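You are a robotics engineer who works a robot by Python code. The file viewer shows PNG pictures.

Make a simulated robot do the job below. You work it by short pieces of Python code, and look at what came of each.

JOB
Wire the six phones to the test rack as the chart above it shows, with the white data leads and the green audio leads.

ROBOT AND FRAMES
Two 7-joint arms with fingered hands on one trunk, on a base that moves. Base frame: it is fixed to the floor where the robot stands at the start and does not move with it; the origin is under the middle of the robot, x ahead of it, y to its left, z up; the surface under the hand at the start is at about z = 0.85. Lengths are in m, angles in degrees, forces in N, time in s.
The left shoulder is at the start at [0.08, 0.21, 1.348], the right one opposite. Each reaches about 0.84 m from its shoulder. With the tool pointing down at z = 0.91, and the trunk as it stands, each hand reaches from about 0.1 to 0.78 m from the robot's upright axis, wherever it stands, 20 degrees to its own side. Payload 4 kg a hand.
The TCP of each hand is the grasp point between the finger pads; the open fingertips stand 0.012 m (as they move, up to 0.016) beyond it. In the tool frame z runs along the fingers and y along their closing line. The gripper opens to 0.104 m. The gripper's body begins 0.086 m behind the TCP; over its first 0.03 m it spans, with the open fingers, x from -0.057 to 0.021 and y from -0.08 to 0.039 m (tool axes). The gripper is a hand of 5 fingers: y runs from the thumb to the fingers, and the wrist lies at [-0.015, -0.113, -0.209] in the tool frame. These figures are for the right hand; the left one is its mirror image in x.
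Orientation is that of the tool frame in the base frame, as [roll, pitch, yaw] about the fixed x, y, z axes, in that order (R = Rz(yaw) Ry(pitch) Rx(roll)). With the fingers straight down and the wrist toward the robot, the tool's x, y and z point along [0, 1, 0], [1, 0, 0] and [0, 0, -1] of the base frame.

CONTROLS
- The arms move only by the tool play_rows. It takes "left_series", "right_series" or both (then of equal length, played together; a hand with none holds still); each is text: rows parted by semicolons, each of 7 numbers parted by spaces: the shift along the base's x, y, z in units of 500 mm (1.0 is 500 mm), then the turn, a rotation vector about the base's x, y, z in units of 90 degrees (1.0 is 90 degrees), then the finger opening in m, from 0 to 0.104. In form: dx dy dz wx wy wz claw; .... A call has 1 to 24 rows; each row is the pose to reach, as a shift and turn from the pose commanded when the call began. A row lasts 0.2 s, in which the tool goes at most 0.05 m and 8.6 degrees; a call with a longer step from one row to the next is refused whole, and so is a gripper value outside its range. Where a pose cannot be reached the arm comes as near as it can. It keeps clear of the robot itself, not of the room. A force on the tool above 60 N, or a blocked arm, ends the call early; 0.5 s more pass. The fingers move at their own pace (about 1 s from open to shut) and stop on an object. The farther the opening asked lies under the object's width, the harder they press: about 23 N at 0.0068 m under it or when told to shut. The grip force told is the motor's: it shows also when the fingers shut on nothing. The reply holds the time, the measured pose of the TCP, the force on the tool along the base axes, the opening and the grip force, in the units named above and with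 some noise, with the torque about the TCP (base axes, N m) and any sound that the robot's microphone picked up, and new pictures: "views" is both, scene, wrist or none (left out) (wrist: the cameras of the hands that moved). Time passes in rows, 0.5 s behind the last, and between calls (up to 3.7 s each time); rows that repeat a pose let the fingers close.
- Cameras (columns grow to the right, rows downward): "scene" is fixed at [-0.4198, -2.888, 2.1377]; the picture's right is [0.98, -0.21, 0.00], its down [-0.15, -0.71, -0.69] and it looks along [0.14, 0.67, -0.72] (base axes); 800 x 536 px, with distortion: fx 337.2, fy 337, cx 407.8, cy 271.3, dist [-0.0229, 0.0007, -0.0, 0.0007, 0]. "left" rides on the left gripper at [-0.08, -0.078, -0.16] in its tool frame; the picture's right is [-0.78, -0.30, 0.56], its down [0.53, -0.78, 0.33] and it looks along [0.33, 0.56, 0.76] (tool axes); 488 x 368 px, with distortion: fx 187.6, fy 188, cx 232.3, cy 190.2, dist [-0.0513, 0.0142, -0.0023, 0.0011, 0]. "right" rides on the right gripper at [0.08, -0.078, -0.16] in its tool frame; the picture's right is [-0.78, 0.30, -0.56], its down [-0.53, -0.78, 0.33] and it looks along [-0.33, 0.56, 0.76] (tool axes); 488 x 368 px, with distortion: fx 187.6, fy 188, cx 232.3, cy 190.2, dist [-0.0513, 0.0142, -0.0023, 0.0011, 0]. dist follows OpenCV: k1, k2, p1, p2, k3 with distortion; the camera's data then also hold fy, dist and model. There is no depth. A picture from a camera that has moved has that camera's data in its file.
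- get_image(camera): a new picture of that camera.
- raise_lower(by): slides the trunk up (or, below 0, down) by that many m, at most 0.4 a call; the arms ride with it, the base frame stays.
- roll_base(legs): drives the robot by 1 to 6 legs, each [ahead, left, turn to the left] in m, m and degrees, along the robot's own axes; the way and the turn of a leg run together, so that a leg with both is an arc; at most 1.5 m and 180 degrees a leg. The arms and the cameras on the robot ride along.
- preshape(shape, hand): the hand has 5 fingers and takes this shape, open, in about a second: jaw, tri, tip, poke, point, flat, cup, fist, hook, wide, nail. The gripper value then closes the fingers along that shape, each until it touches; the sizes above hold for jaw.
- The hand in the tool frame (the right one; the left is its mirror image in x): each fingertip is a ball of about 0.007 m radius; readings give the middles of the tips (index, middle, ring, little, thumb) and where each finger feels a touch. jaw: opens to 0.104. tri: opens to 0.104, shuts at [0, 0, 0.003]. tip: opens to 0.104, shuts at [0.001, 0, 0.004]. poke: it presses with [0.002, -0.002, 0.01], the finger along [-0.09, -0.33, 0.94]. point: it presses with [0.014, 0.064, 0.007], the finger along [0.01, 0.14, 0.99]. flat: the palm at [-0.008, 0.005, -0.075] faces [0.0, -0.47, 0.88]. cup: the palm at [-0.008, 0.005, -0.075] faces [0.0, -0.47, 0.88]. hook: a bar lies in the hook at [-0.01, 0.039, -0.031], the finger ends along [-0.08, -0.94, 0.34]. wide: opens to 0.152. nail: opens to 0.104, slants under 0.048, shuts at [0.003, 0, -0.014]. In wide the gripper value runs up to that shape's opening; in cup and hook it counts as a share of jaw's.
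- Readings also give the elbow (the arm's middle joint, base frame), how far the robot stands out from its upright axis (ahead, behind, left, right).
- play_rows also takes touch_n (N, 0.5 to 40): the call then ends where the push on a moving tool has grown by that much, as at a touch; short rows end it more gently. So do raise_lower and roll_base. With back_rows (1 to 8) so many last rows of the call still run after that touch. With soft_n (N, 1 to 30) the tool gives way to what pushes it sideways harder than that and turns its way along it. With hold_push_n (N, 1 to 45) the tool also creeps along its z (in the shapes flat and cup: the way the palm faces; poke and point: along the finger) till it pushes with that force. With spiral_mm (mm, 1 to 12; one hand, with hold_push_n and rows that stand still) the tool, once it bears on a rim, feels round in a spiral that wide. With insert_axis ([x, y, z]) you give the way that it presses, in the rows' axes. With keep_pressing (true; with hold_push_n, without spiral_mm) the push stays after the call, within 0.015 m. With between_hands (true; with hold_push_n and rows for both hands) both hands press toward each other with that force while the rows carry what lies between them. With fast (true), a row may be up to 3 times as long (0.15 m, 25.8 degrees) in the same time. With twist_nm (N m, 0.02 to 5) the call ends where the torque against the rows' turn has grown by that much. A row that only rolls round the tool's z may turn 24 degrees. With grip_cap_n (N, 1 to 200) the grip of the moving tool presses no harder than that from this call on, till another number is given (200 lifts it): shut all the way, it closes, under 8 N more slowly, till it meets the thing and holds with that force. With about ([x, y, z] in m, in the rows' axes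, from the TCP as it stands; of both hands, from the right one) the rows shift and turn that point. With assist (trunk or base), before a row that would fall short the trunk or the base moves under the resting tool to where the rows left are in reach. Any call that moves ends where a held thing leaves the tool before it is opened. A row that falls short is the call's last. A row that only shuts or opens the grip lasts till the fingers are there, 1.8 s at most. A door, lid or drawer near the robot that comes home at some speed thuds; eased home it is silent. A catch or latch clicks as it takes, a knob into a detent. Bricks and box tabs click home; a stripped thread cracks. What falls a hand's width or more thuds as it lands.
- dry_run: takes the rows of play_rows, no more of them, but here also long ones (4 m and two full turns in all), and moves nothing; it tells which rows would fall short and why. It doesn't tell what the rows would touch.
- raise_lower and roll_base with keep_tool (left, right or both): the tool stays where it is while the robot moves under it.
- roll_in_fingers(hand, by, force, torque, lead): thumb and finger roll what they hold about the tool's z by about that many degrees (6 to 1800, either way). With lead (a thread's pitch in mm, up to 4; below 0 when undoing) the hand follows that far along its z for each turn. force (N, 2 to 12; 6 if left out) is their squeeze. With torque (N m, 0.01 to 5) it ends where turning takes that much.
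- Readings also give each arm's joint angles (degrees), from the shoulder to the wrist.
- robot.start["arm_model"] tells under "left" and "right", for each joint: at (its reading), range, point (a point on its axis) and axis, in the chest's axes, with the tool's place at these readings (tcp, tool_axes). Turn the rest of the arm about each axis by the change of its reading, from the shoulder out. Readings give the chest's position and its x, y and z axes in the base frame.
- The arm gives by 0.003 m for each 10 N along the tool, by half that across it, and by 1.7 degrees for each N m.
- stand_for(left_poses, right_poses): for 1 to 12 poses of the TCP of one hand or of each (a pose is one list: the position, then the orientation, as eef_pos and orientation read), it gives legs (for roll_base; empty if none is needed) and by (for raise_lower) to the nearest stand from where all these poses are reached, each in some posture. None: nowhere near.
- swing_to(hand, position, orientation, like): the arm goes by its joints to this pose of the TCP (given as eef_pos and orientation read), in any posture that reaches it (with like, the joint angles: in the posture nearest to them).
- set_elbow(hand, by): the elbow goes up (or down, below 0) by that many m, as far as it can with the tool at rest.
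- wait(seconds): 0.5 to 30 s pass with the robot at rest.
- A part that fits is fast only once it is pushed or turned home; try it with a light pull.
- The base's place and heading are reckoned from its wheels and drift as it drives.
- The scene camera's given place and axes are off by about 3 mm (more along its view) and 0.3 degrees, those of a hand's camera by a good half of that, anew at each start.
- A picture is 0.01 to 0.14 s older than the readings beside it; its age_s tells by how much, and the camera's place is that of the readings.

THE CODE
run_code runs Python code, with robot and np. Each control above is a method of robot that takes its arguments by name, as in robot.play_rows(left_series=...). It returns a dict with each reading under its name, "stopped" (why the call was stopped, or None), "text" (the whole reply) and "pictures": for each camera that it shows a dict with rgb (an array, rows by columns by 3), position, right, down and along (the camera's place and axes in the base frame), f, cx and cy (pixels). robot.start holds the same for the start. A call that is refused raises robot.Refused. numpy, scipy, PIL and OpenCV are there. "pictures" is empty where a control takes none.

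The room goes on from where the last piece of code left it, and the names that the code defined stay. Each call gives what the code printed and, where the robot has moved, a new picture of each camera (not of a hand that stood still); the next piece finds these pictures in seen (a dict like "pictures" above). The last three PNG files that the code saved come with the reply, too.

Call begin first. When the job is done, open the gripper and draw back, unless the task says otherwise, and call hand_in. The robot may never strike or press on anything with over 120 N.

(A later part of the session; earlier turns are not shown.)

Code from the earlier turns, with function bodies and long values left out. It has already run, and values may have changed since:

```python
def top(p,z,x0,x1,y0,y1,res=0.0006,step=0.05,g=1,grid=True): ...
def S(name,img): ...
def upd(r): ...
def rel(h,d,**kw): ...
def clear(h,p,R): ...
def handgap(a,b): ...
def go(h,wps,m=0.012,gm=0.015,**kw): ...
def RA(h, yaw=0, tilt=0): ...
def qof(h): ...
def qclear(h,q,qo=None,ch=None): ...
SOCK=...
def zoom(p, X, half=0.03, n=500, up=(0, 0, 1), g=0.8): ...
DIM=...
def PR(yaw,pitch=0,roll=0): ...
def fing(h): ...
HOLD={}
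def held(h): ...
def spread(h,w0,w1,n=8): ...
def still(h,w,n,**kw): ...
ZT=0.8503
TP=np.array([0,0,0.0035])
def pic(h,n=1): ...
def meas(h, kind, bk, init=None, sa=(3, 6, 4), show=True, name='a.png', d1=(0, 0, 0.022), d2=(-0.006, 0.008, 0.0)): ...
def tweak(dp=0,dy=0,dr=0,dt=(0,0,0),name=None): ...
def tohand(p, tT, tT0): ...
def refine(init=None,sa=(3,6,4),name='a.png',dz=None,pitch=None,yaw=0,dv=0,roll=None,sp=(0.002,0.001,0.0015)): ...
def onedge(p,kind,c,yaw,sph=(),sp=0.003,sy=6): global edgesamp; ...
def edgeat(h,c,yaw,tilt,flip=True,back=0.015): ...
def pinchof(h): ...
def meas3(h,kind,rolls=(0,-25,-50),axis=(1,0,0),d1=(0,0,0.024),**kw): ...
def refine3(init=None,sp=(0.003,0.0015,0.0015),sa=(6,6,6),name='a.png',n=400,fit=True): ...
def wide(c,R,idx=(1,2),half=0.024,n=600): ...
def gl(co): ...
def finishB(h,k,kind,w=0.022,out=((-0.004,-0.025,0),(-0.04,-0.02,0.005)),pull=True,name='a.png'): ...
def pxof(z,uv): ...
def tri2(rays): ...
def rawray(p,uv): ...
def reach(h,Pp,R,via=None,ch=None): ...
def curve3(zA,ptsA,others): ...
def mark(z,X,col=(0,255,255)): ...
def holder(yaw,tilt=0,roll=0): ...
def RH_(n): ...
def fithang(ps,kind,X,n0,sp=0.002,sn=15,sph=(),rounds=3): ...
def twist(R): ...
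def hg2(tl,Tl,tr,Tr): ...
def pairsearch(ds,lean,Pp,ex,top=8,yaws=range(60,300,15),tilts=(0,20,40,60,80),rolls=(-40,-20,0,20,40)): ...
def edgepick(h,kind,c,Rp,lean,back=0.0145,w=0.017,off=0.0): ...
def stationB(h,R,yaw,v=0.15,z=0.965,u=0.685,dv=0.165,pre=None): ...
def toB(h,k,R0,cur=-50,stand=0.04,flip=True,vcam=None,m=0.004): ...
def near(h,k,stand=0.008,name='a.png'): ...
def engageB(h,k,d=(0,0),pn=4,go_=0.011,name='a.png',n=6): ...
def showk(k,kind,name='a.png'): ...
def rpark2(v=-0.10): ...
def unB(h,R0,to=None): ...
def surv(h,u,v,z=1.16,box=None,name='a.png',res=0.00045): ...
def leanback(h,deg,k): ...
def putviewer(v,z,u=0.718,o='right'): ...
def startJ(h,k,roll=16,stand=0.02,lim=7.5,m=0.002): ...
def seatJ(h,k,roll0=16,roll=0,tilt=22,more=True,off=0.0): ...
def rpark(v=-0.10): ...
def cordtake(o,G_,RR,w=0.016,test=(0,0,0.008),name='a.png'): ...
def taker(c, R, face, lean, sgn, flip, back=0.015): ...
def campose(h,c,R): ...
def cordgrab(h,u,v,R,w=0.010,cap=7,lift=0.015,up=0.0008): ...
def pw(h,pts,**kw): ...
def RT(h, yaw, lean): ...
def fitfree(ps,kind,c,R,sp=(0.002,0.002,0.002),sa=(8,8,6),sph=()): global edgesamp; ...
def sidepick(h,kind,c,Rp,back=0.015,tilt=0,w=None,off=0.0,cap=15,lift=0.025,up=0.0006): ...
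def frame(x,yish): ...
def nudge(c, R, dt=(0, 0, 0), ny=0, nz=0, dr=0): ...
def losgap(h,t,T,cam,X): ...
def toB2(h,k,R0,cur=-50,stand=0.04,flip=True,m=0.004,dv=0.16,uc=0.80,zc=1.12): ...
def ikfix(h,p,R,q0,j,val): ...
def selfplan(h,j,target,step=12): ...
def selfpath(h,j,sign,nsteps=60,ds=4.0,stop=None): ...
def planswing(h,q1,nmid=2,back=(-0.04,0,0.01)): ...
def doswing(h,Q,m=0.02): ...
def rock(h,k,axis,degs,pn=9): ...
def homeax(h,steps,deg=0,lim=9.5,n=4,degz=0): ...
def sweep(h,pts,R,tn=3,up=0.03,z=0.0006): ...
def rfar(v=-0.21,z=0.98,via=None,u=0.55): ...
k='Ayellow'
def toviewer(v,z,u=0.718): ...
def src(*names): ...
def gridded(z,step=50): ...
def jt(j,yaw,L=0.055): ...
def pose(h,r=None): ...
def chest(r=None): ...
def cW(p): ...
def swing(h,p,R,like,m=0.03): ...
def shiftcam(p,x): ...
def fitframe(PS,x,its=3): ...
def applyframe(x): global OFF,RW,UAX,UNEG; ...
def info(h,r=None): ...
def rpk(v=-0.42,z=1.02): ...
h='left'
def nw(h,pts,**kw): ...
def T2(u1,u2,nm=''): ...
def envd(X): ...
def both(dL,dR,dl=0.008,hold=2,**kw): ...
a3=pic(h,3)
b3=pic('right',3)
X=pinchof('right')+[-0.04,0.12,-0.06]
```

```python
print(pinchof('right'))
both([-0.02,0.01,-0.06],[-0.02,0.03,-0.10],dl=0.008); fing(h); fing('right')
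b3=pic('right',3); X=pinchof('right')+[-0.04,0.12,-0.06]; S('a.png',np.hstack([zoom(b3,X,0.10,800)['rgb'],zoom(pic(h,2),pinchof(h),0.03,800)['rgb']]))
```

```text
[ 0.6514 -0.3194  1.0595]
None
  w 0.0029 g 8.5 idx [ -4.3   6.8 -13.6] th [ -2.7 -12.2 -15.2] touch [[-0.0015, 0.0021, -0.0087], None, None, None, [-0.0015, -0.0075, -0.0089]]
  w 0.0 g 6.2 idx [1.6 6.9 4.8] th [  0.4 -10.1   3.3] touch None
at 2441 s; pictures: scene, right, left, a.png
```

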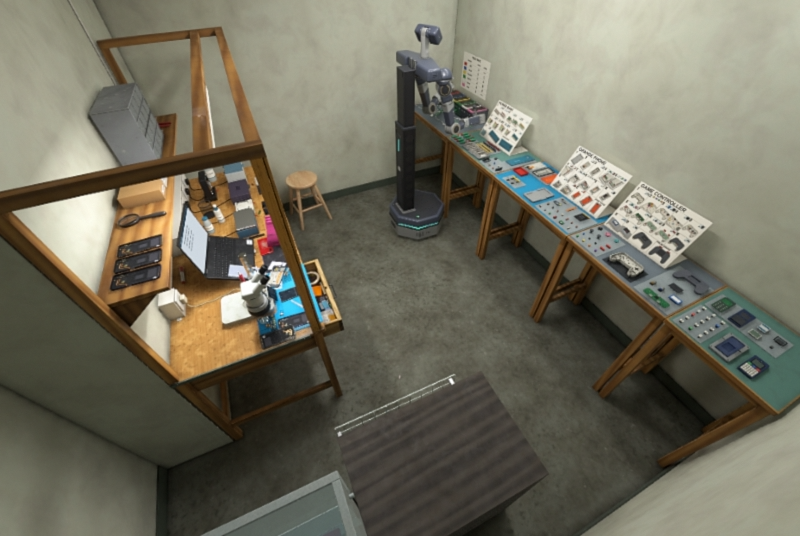

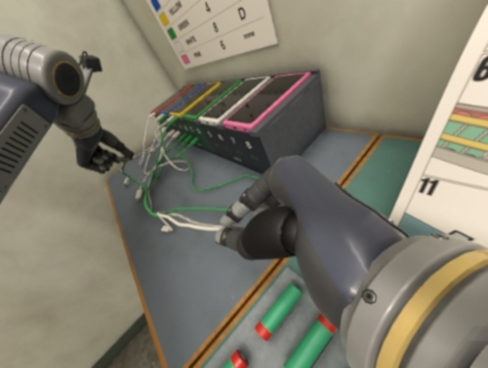

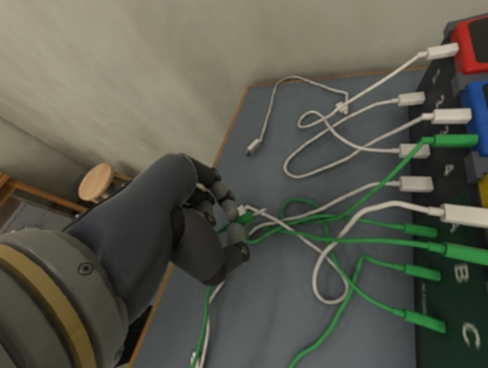

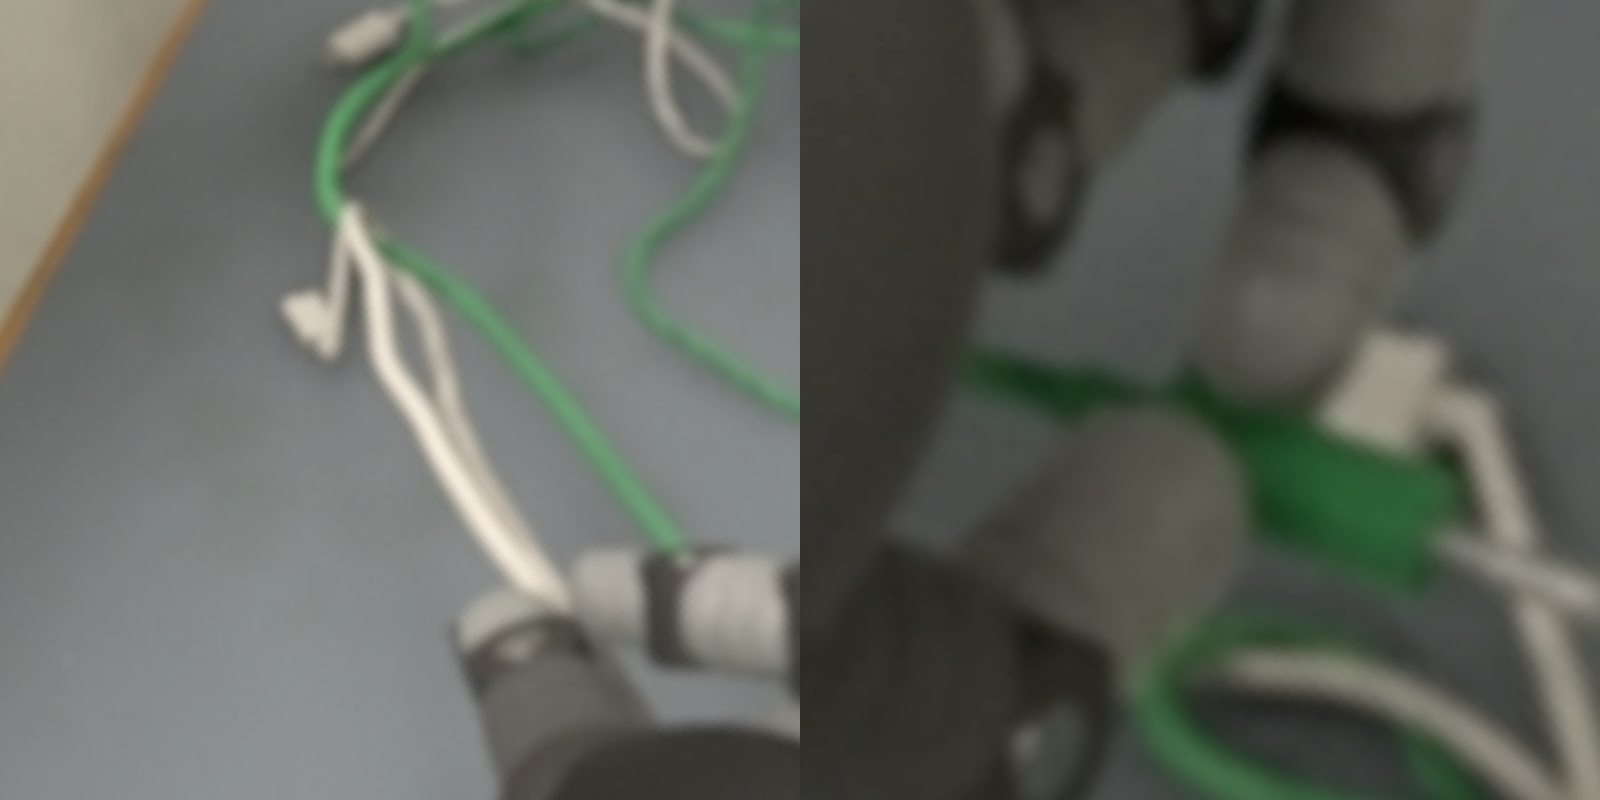

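```python
both([-0.01,0.05,0.0],[0.01,-0.07,0.015],dl=0.006); fing(h); fing('right')
b3=pic('right',3); X=pinchof('right')+[-0.02,0.12,-0.06]; S('a.png',np.hstack([zoom(b3,X,0.10,800)['rgb'],zoom(pic(h,2),pinchof(h),0.03,800)['rgb']]))
```

```text
None
  w 0.0028 g 8.1 idx [ -4.2   6.7 -13.3] th [ -4.1 -12.5 -14.1] touch [[-0.0017, 0.0032, -0.0087], None, None, None, [-0.0003, -0.0072, -0.0086]]
  w 0.0 g 7.3 idx [1.6 6.9 4.8] th [  0.4 -10.1   3.3] touch None
at 2447 s; pictures: scene, right, left, a.png
```

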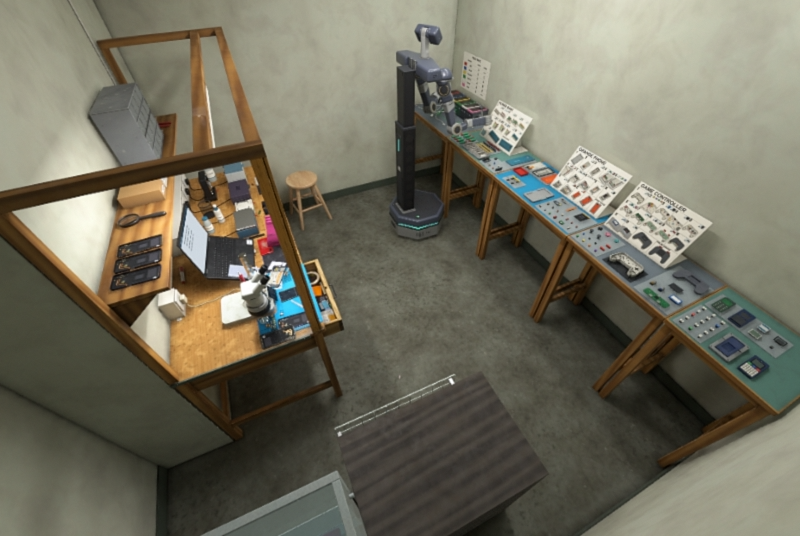

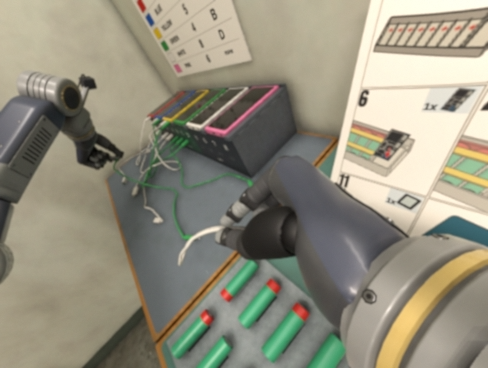

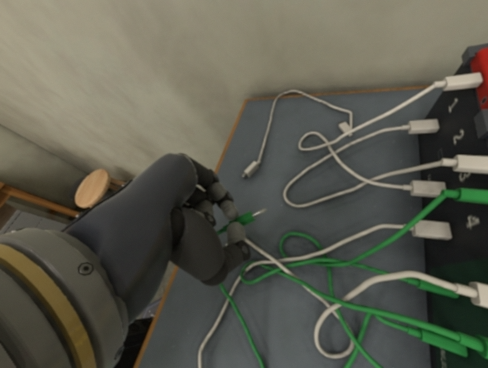

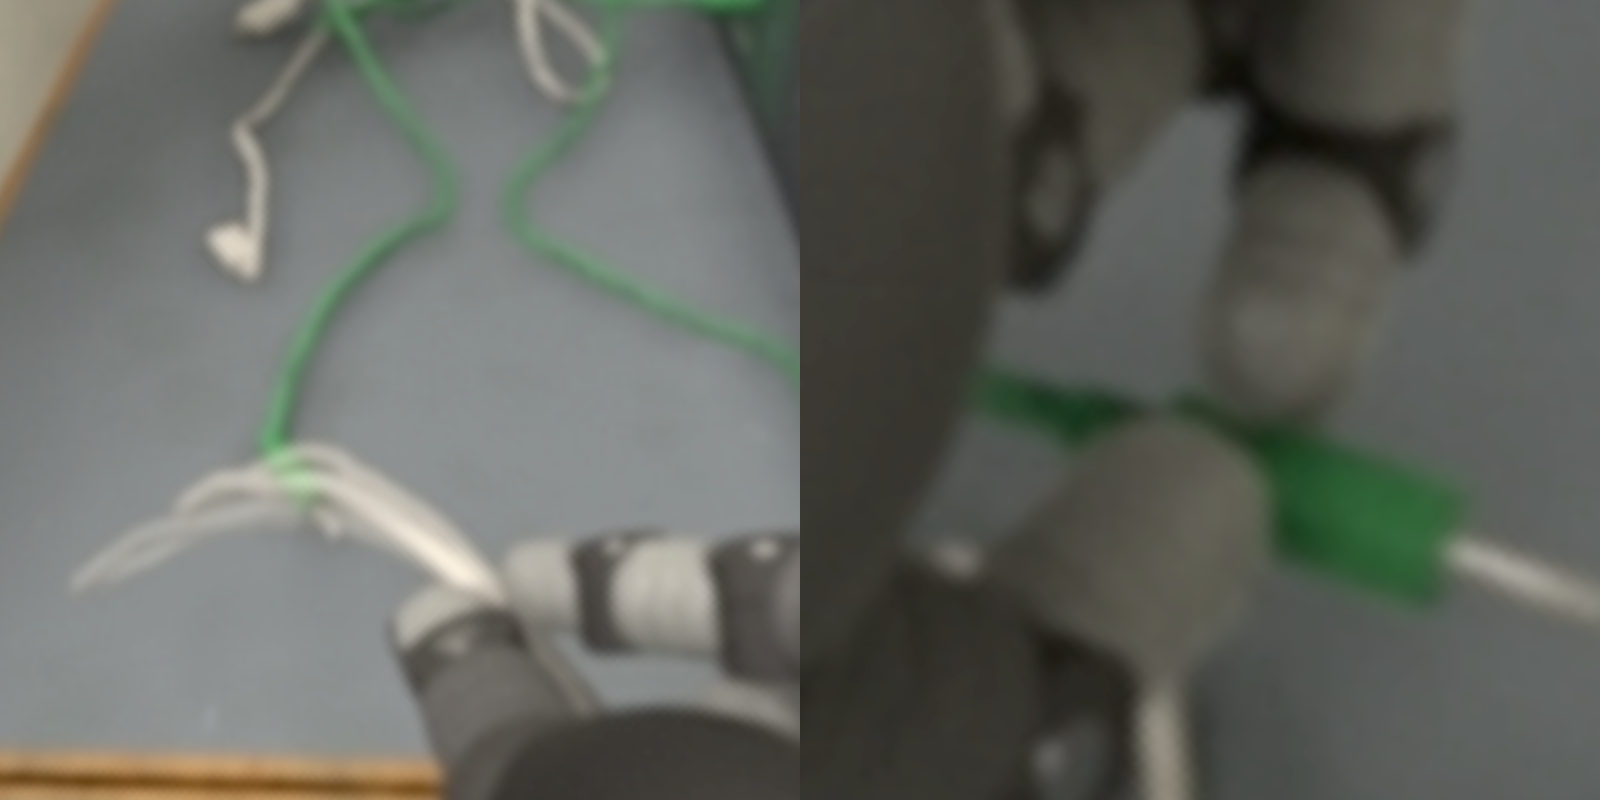

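```python
def tw(h,pts,**kw): return go(h,[(np.array(p_,float)-R_@TP,R_) for p_,R_ in pts],**kw)
b3=pic('right',2)
tw('right',[([0.655,-0.31,0.985],RA('right',145,55)),([0.665,-0.268,0.97],RA('right',176,42))],m=0.004,gm=0.01,dl=0.01,da=3,hold=4); info('right'); fing('right')
b4=pic('right',2)
S('a.png',np.hstack([top(p_,ZT+0.004,0.44,0.80,-0.34,0.06,0.0005,0.02,g=0.8,grid=False) for p_ in (b3,b4)]))
```

```text
Traceback (most recent call last):
  File "code371", line 3, in <module>
    tw('right',[([0.655,-0.31,0.985],RA('right',145,55)),([0.665,-0.268,0.97],RA('right',176,42))],m=0.004,gm=0.01,dl=0.01,da=3,hold=4); info('right'); fing('right')
    ~~^^^^^^^^^^^^^^^^^^^^^^^^^^^^^^^^^^^^^^^^^^^^^^^^^^^^^^^^^^^^^^^^^^^^^^^^^^^^^^^^^^^^^^^^^^^^^^^^^^^^^^^^^^^^^^^^^^^^^^^^^^^^^^^^^
  File "code371", line 1, in tw
    def tw(h,pts,**kw): return go(h,[(np.array(p_,float)-R_@TP,R_) for p_,R_ in pts],**kw)
                               ~~^^^^^^^^^^^^^^^^^^^^^^^^^^^^^^^^^^^^^^^^^^^^^^^^^^^^^^^^^
  File "code10", line 36, in go
    if 'every row is in reach' not in t: raise Abort(t)
                                         ^^^^^^^^^^^^^^
Abort: right hand would fall short: row 4 (row 4: joint 4 at its end (1 is at the shoulder); short by 0.011 m and 7.0 degrees; the last pose is in reach with the trunk moved by -0.05 m; with assist the robot looks for a place from which the rows are in reach)
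right fingertips at the last pose, as now bent (base frame): [[0.706, -0.117, 0.968], [0.756, -0.12, 1.008], [0.774, -0.119, 1.003], [0.785, -0.119, 0.998], [0.709, -0.134, 0.968]]
at 2448 s; pictures: scene
```

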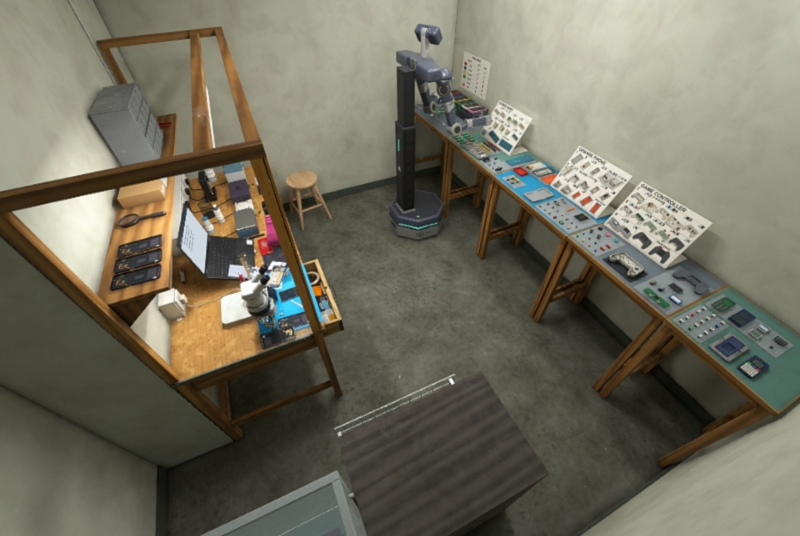

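```python
r=upd(robot.raise_lower(by=-0.07,keep_tool='both')); print(r['stopped'],chest()[0]); info(h); fing(h)
tw('right',[([0.65,-0.31,0.985],RA('right',145,45)),([0.655,-0.268,0.975],RA('right',172,28))],m=0.004,gm=0.01,dl=0.01,da=3,hold=4); info('right'); fing('right')
b4=pic('right',2)
S('a.png',np.hstack([top(p_,ZT+0.004,0.44,0.80,-0.34,0.06,0.0005,0.02,g=0.8,grid=False) for p_ in (b3,b4)]))
```

```text
None [ 0.1771 -0.3234  1.2675]
left p [0.5797 0.1417 0.9574] x [-0.76 -0.59 -0.26] z [ 0.2   0.16 -0.97] F [ 0.2  0.7 -0.2] w 0.0025 g 7.4 
   q [-10.3, 30.9, 42.0, 94.8, -60.5, -99.6, 83.1] elb [ 0.391 -0.155  1.002] stop None
  w 0.0025 g 7.4 idx [ -4.2   6.7 -13.3] th [ -3.  -12.4 -15. ] touch [[0.0003, 0.0018, -0.0092], None, None, None, [-0.0015, -0.0069, -0.0104]]
right p [ 0.6568 -0.2678  0.977 ] x [-0.87  0.12  0.47] z [-0.47  0.06 -0.88] F [ 0.4  0.2 -0.4] w 0.0 g 7.2 
   q [0.2, 57.7, -40.7, 50.0, 78.9, -92.0, -38.6] elb [ 0.499 -0.551  1.096] stop None
  w 0.0 g 7.2 idx [0.8 5.6 5. ] th [  1.3 -11.1   5.1] touch None
at 2455 s; pictures: scene, right, a.png
```

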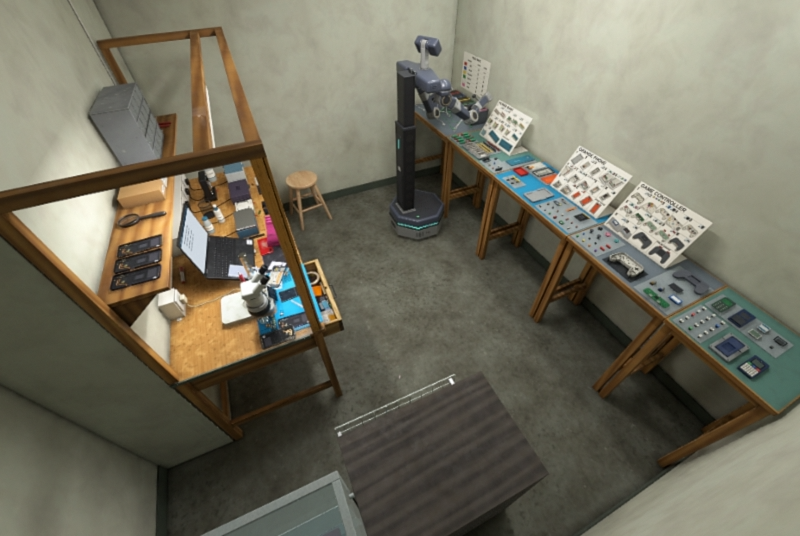

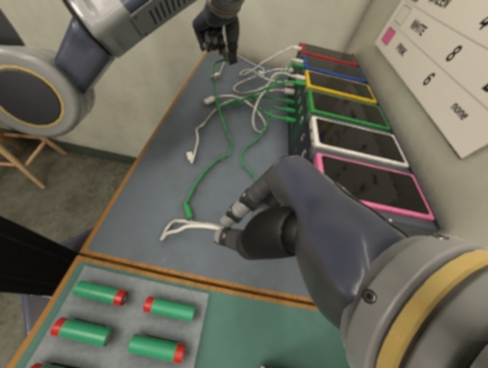

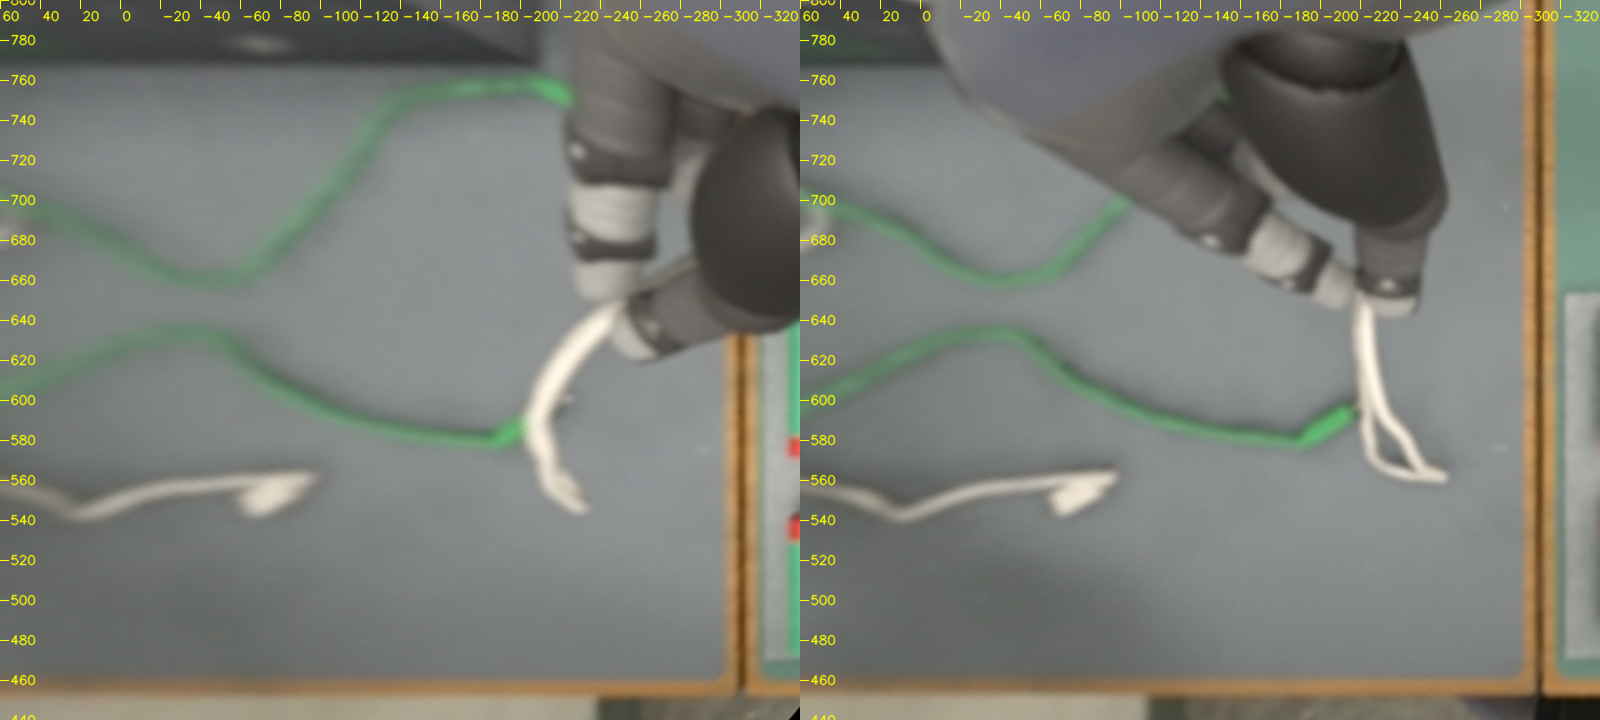

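```python
Rr=RA('right',174,28)
tw('right',[([0.61,-0.268,0.975],Rr),([0.615,-0.268,0.95],Rr),([0.655,-0.268,0.92],Rr),([0.675,-0.268,0.895],Rr)],m=0.003,gm=0.01,dl=0.008,da=3,hold=3); fing('right')
b4=pic('right',2)
tw('right',[([0.667,-0.268,0.878],RA('right',174,22)),([0.648,-0.268,0.865],RA('right',174,18))],m=0.002,gm=0.01,dl=0.004,da=2,hold=3); fing('right')
b5=pic('right',2)
S('a.png',np.hstack([top(p_,ZT+0.004,0.44,0.80,-0.36,-0.06,0.0005,0.02,g=0.8,grid=False) for p_ in (b4,b5)]))
```

```text
w 0.0 g 6.9 idx [0.8 5.6 5. ] th [  1.3 -11.1   5.1] touch None
  w 0.0 g 7.4 idx [0.8 5.6 5. ] th [  1.3 -11.1   5.1] touch None
at 2464 s; pictures: scene, right, a.png
```

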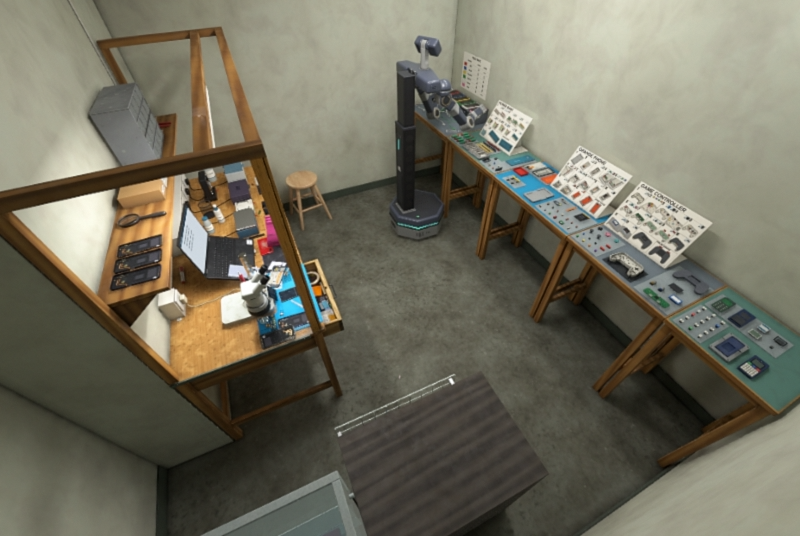

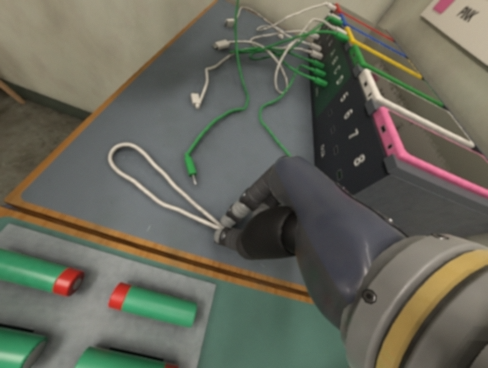

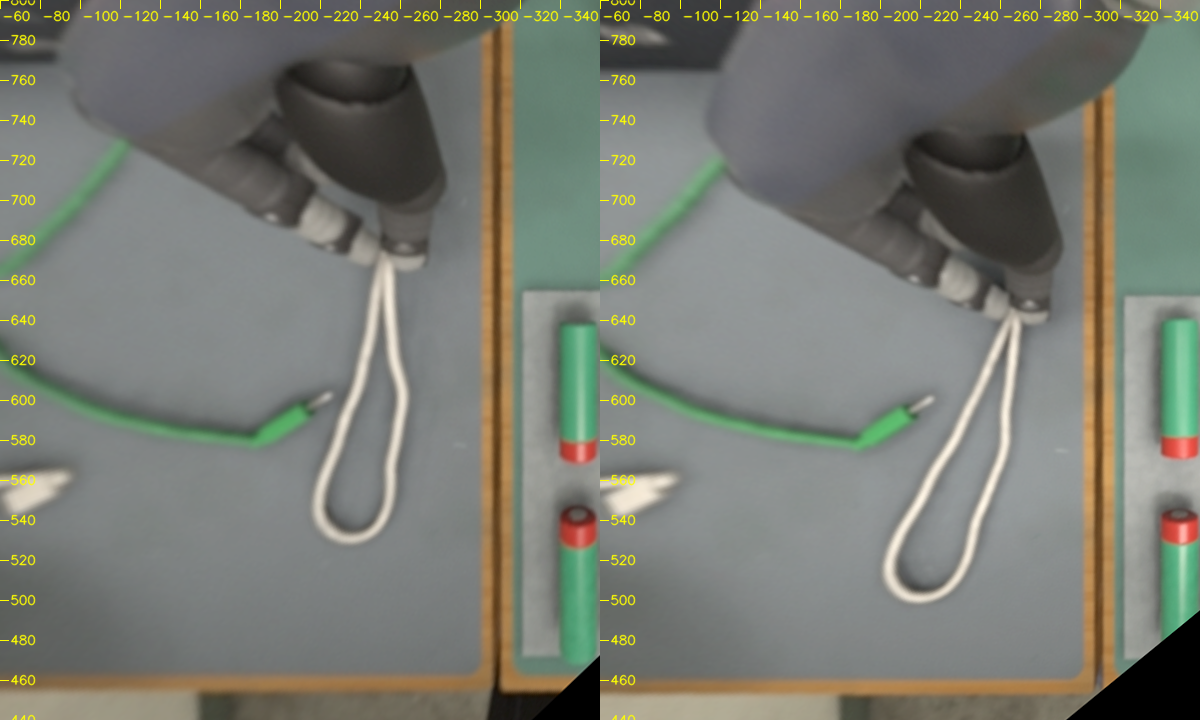

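```python
rel('right',[0,0.008,-0.002],dl=0.003,hold=1); spread('right',0.004,0.03,7); rel('right',[0,0,0.05],dl=0.012)
go('right',[([0.60,-0.33,0.98],RA('right',120,30))],m=0.004,gm=0.01,chunk=8,hold=2); info('right'); still('right',0.0,2,grip_cap_n=5)
go('right',[([0.56,-0.34,0.98],RA('right',95,30))],m=0.004,gm=0.01,chunk=8,hold=2)
b5=pic('right',2)
S('a.png',top(b5,ZT+0.004,0.44,0.82,-0.36,0.2,0.0005,0.02,g=0.8,grid=False))
```

```text
right p [ 0.6002 -0.3288  0.9797] x [-0.43  0.75  0.5 ] z [-0.25  0.43 -0.87] F [ 0.1 -0.4 -0.3] w 0.0305 g 0.0 
   q [26.2, 21.9, -43.1, 106.3, 45.4, -83.7, 10.1] elb [ 0.338 -0.591  0.983] stop None
at 2475 s; pictures: scene, right, a.png
```

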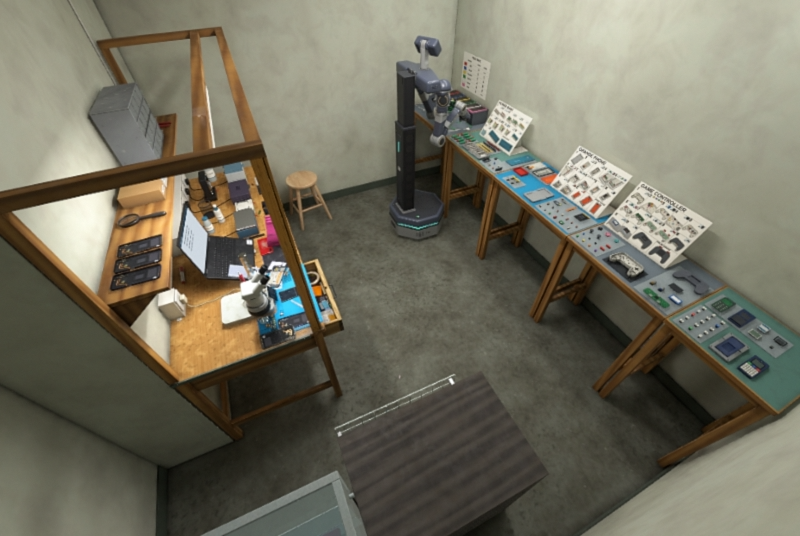

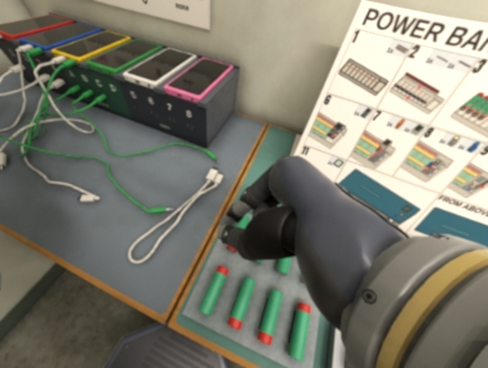

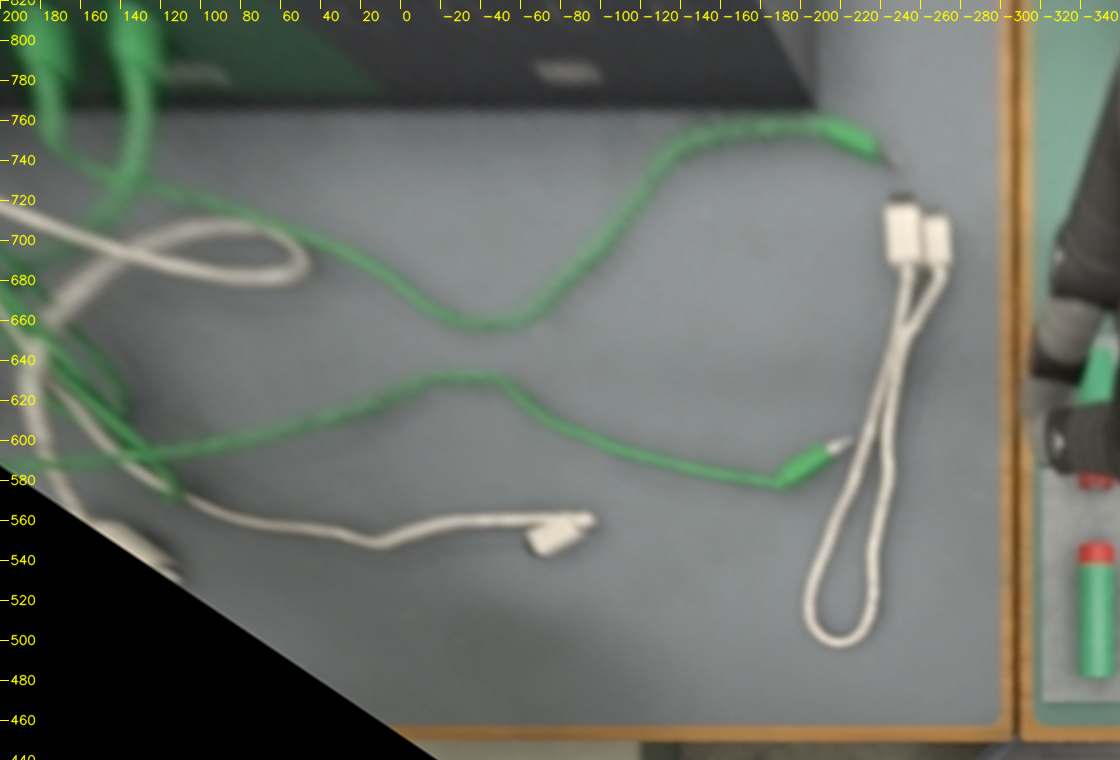

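```python
nw(h,[([0.63,0.07,0.975],RA(h,18,12)),([0.695,0.01,0.965],RA(h,0,5))],dl=0.012,da=4,hold=2,m=0.004); fing(h); info(h)
toviewer(0.01-0.185,0.965); info('right')
meas(h,'J',0.018,sa=(1,8,8))
```

```text
w 0.0027 g 7.9 idx [ -5.    6.7 -13.2] th [ -3.1 -11.3 -14.9] touch [[-0.0015, 0.0024, -0.0085], None, None, None, [-0.0019, -0.0061, -0.0111]]
left p [0.6925 0.0105 0.9499] x [-1.    0.   -0.09] z [ 0.09 -0.   -1.  ] F [ 0.2  0.6 -0.3] w 0.0027 g 7.9 
   q [-19.3, 35.5, 31.6, 85.3, -54.0, -97.6, 66.1] elb [ 0.402 -0.181  1.012] stop None
arms [0.012 0.024]
right p [ 0.6156 -0.0124  0.9807] x [0.99 0.13 0.05] z [-0.14  0.83  0.54] F [ 0.1  0.8 -0.1] w 0.0 g 5.1 
   q [-25.3, 42.6, -36.7, 35.0, 122.8, -52.0, 68.9] elb [ 0.436 -0.469  1.036] stop None
locate left 0 73 shift [ 0.38 -0.17 -0.23] rot [0.02 0.05 0.07] med 0.12
locate right 3 0 shift [-0.15  0.17  0.05] rot [0.1  0.02 0.07] med 0.16
J tip [725.9   9.  951. ] hpr [  0.1 -10.6  -0.1] sd [0.11 0.17 0.1  0.89 0.51 0.63] noise [5.0, 3.1] {}
  rel. to pinch (mm) [18.9 -1.2 -7.8] in hand [  0.2 -15.6   0.1] cam-read [ 1.1  0.7 -0.3]
at 2489 s; pictures: scene, right, left, a.png
```

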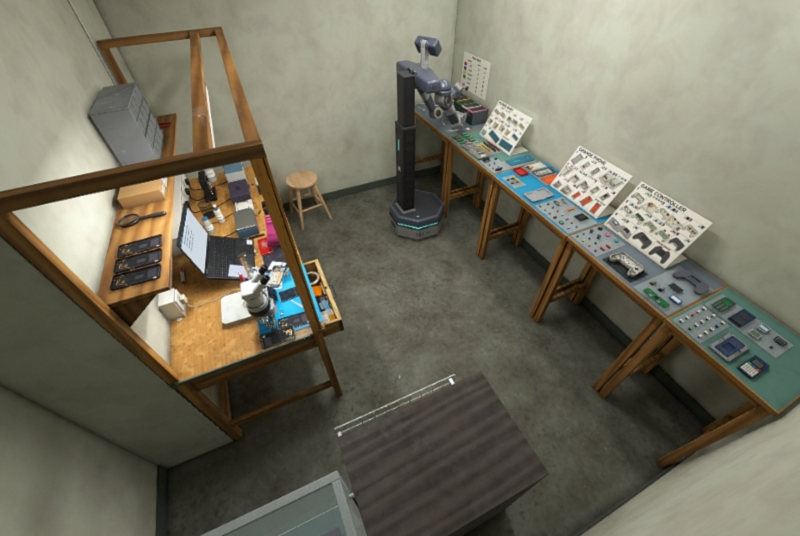

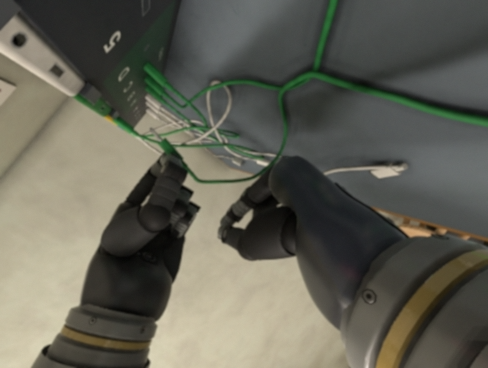

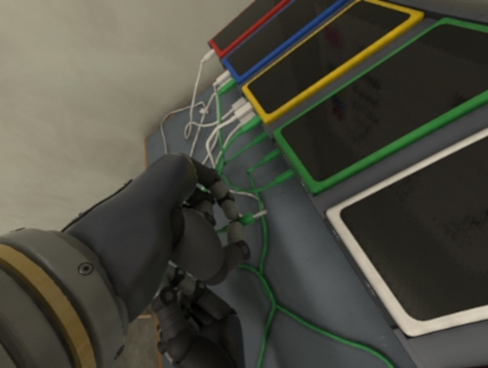

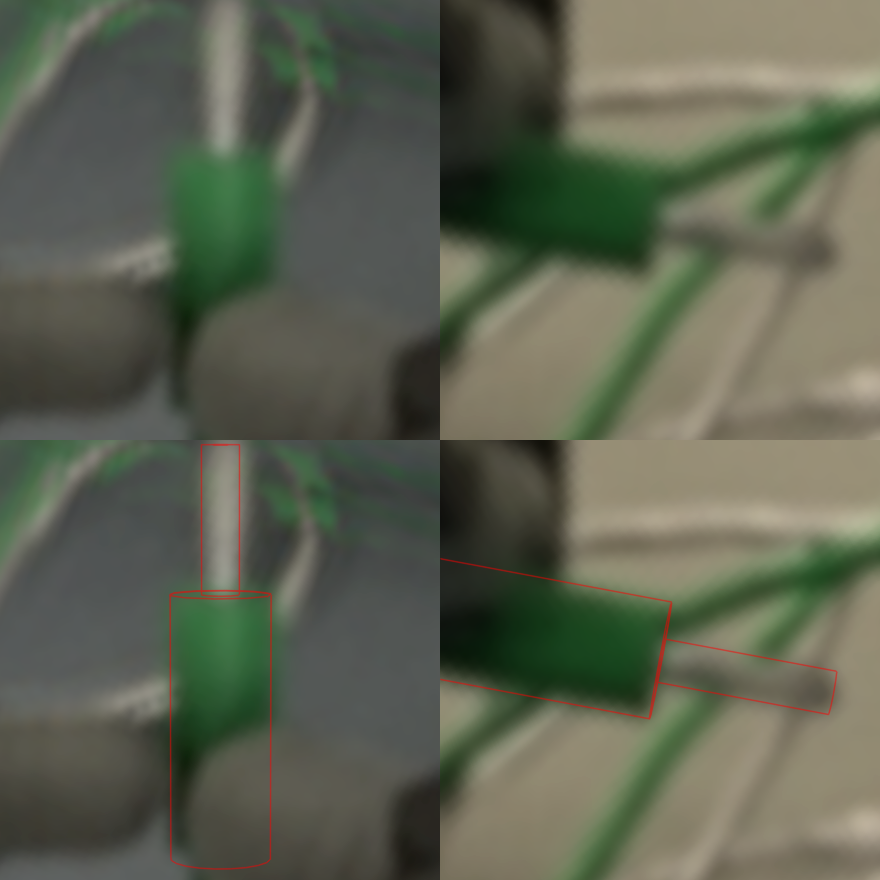

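```python
tweak(dt=(0,-0.4,0))
rel('right',[-0.005,-0.045,-0.01]); print(qclear('right',qof('right')))
k='D'; D=startJ(h,k,roll=16); info(h)
```

```text
(np.float64(0.0236739677382663), np.float64(0.05197909064232304))
Traceback (most recent call last):
  File "code376", line 3, in <module>
    k='D'; D=startJ(h,k,roll=16); info(h)
             ~~~~~~^^^^^^^^^^^^^
  File "code181", line 4, in startJ
    a=lineup(h,k,stand,PR(0.1,0,roll),m=m); MS['own']=np.hstack([ownzoom(MS['m']['a'],h,n=400),ownzoom(a,h,n=400)])
  File "code68", line 19, in lineup
    go(h,[(mid-T@tipl,T),(t,T)],m=m,gm=gm,dl=0.012,da=4,chunk=12,hold=2)
    ~~^^^^^^^^^^^^^^^^^^^^^^^^^^^^^^^^^^^^^^^^^^^^^^^^^^^^^^^^^^^^^^^^^^
  File "code10", line 34, in go
    if c[0]<m or g<gm: raise Abort(f'clearance {c} handgap {g}')
                       ^^^^^^^^^^^^^^^^^^^^^^^^^^^^^^^^^^^^^^^^^
Abort: clearance (np.float64(0.041), np.int64(3), 'table') handgap -0.001
at 2490 s; pictures: scene, right
```

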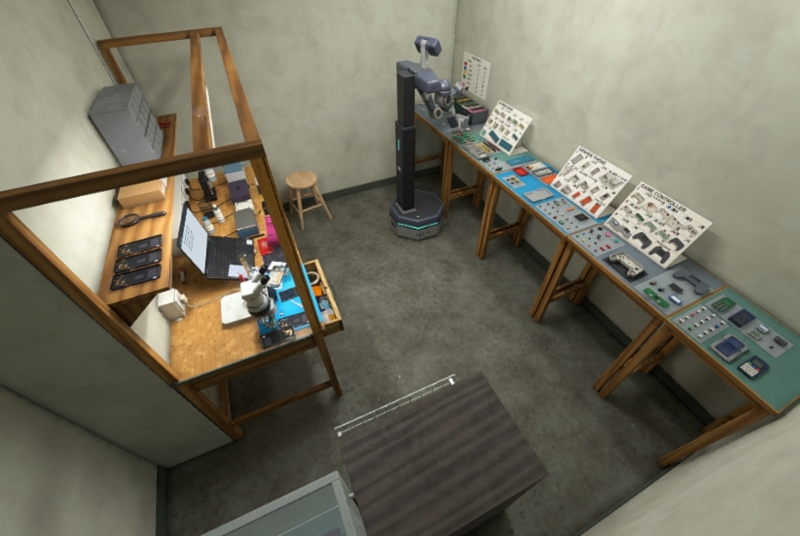

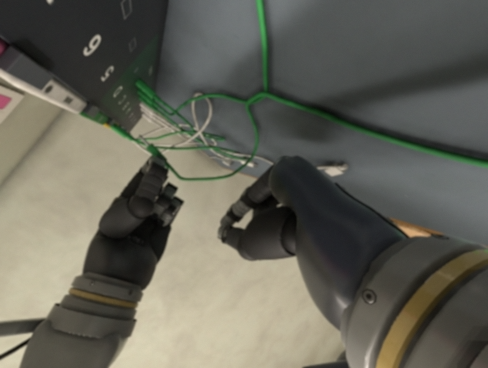

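```python
def goalpose(h,k,stand,Rg):
    kind,cl,Rl=HOLD[h]; T=Rg@Rl.T; return SOCK[k]-[stand,0,0]-T@(cl+Rl[:,0]*DIM[kind]['l']),T
gp=goalpose(h,'D',0.02,PR(0.1,0,16)); pr_,Rr_=pose('right')
for d in ([0,-0.04,0],[0,-0.08,0],[0,-0.05,-0.008],[0,-0.10,-0.005]): print(d,handgap(gp,(pr_+d,Rr_)),clear('right',pr_+d,Rr_))
go('right',[(pr_+[0,-0.08,-0.003],None)],m=0.004,gm=0.01,hold=1); print(qclear('right',qof('right')))
D=startJ(h,k,roll=16); info(h)
```

```text
[0, -0.04, 0] 0.006 (np.float64(0.016), np.int64(11), 'table')
[0, -0.08, 0] 0.01 (np.float64(0.016), np.int64(11), 'table')
[0, -0.05, -0.008] 0.014 (np.float64(0.008), np.int64(11), 'table')
[0, -0.1, -0.005] 0.018 (np.float64(0.011), np.int64(11), 'table')
(np.float64(0.011289875292617761), np.float64(0.059140950846936095))
tip error [ 0.8 -0.1  0.3] hpr [ 0.3 -0.1 -0. ] hand [-4.2 15.  16.5] own shift [(np.float64(-0.1), np.float64(0.0), 0.92), (np.float64(-0.8), np.float64(0.1), 0.98)]
  w 0.0015 g 7.6 idx [ -3.8   7.1 -12.9] th [ -3.1 -11.3 -14.9] touch [[0.0004, 0.0023, -0.008], None, None, None, [-0.0012, -0.007, -0.0089]]
before [-3.5  0.4  0.3]
STOPPED stopped in row 11 (left hand): the force on the tool changed by as much as was asked; the commanded pose now lies on the row's line, as far along as the tool got
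touch [ 2.6 -0.2  0. ] {}
push [ 5.3 -0.3  0.4] [-1.  -0.1 -0. ] {}
  w 0.0 g 5.7 idx [ -5.8   3.1 -15. ] th [ -2.6  -8.5 -16.9] touch None
4.5 None [ 9.   0.5 -0.7] [ 0.2 -0.1 -0.1] {}
  w 0.0 g 8.1 idx [ -5.8   3.1 -15. ] th [ -3.   -8.4 -16.3] touch None
depth [ 9.   0.5 -0.8] (np.float64(0.014), np.int64(3), 'rack')
left p [0.7447 0.0251 0.8903] x [-0.96  0.07 -0.26] z [ 0.27  0.26 -0.93] F [ 0.3  0.5 -0.4] w 0.0 g 8.1 
   q [-19.1, 29.3, 25.9, 70.2, -64.3, -77.9, 91.2] elb [ 0.378 -0.166  0.997] stop None
at 2504 s; pictures: scene, right, left, a.png
```

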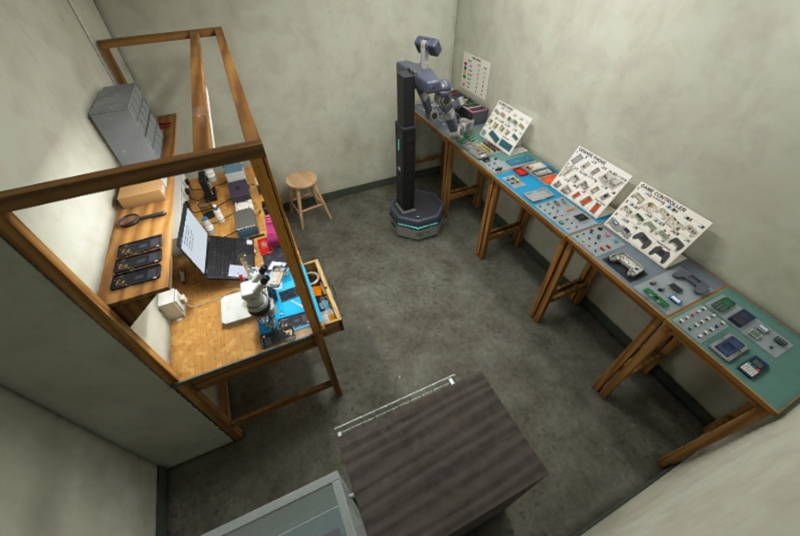

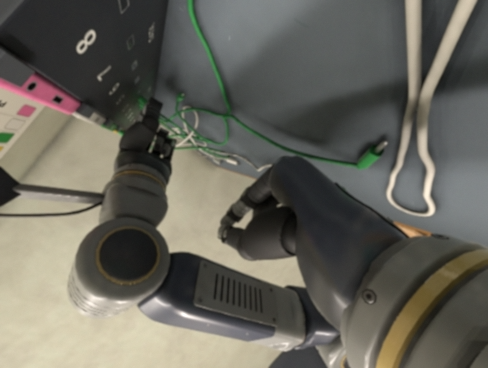

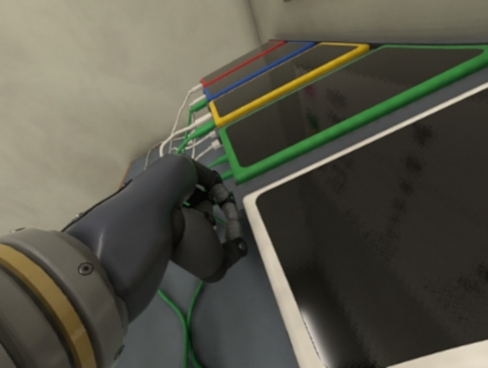

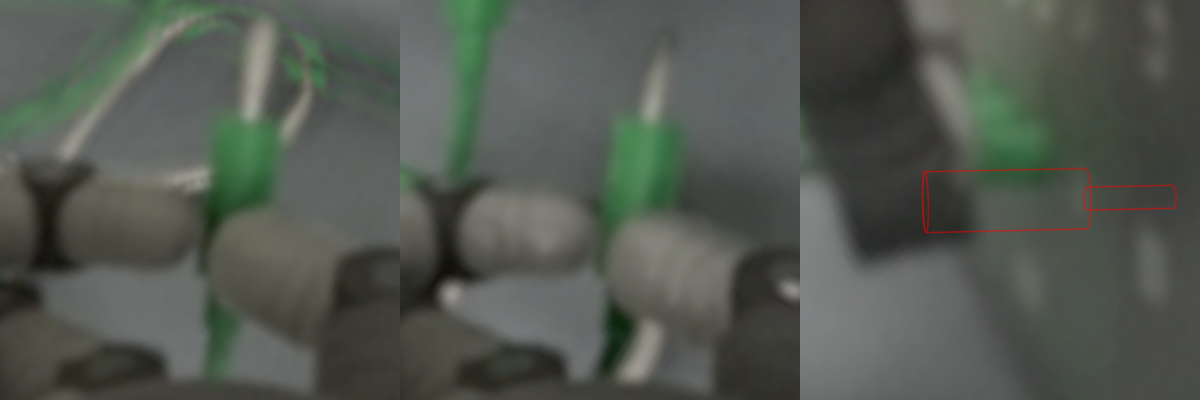

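```python
rel(h,[-0.03,0,0.04],dl=0.012); 
go('right',[([0.58,-0.28,1.0],RA('right',105,70)),([0.56,-0.36,0.99],RA('right',95,30))],m=0.004,gm=0.004,chunk=8,hold=1)
go(h,[([0.62,0.05,0.97],RA(h,-50,15))],m=0.004,gm=0.01,chunk=8,hold=2); a=pic(h,2); b=pic('right',2)
S('a.png',np.hstack([top(p_,ZT+0.004,0.44,0.80,-0.26,0.16,0.0005,0.02,g=0.8,grid=False) for p_ in (a,b)]))
```

```text
at 2515 s; pictures: scene, right, left, a.png
```

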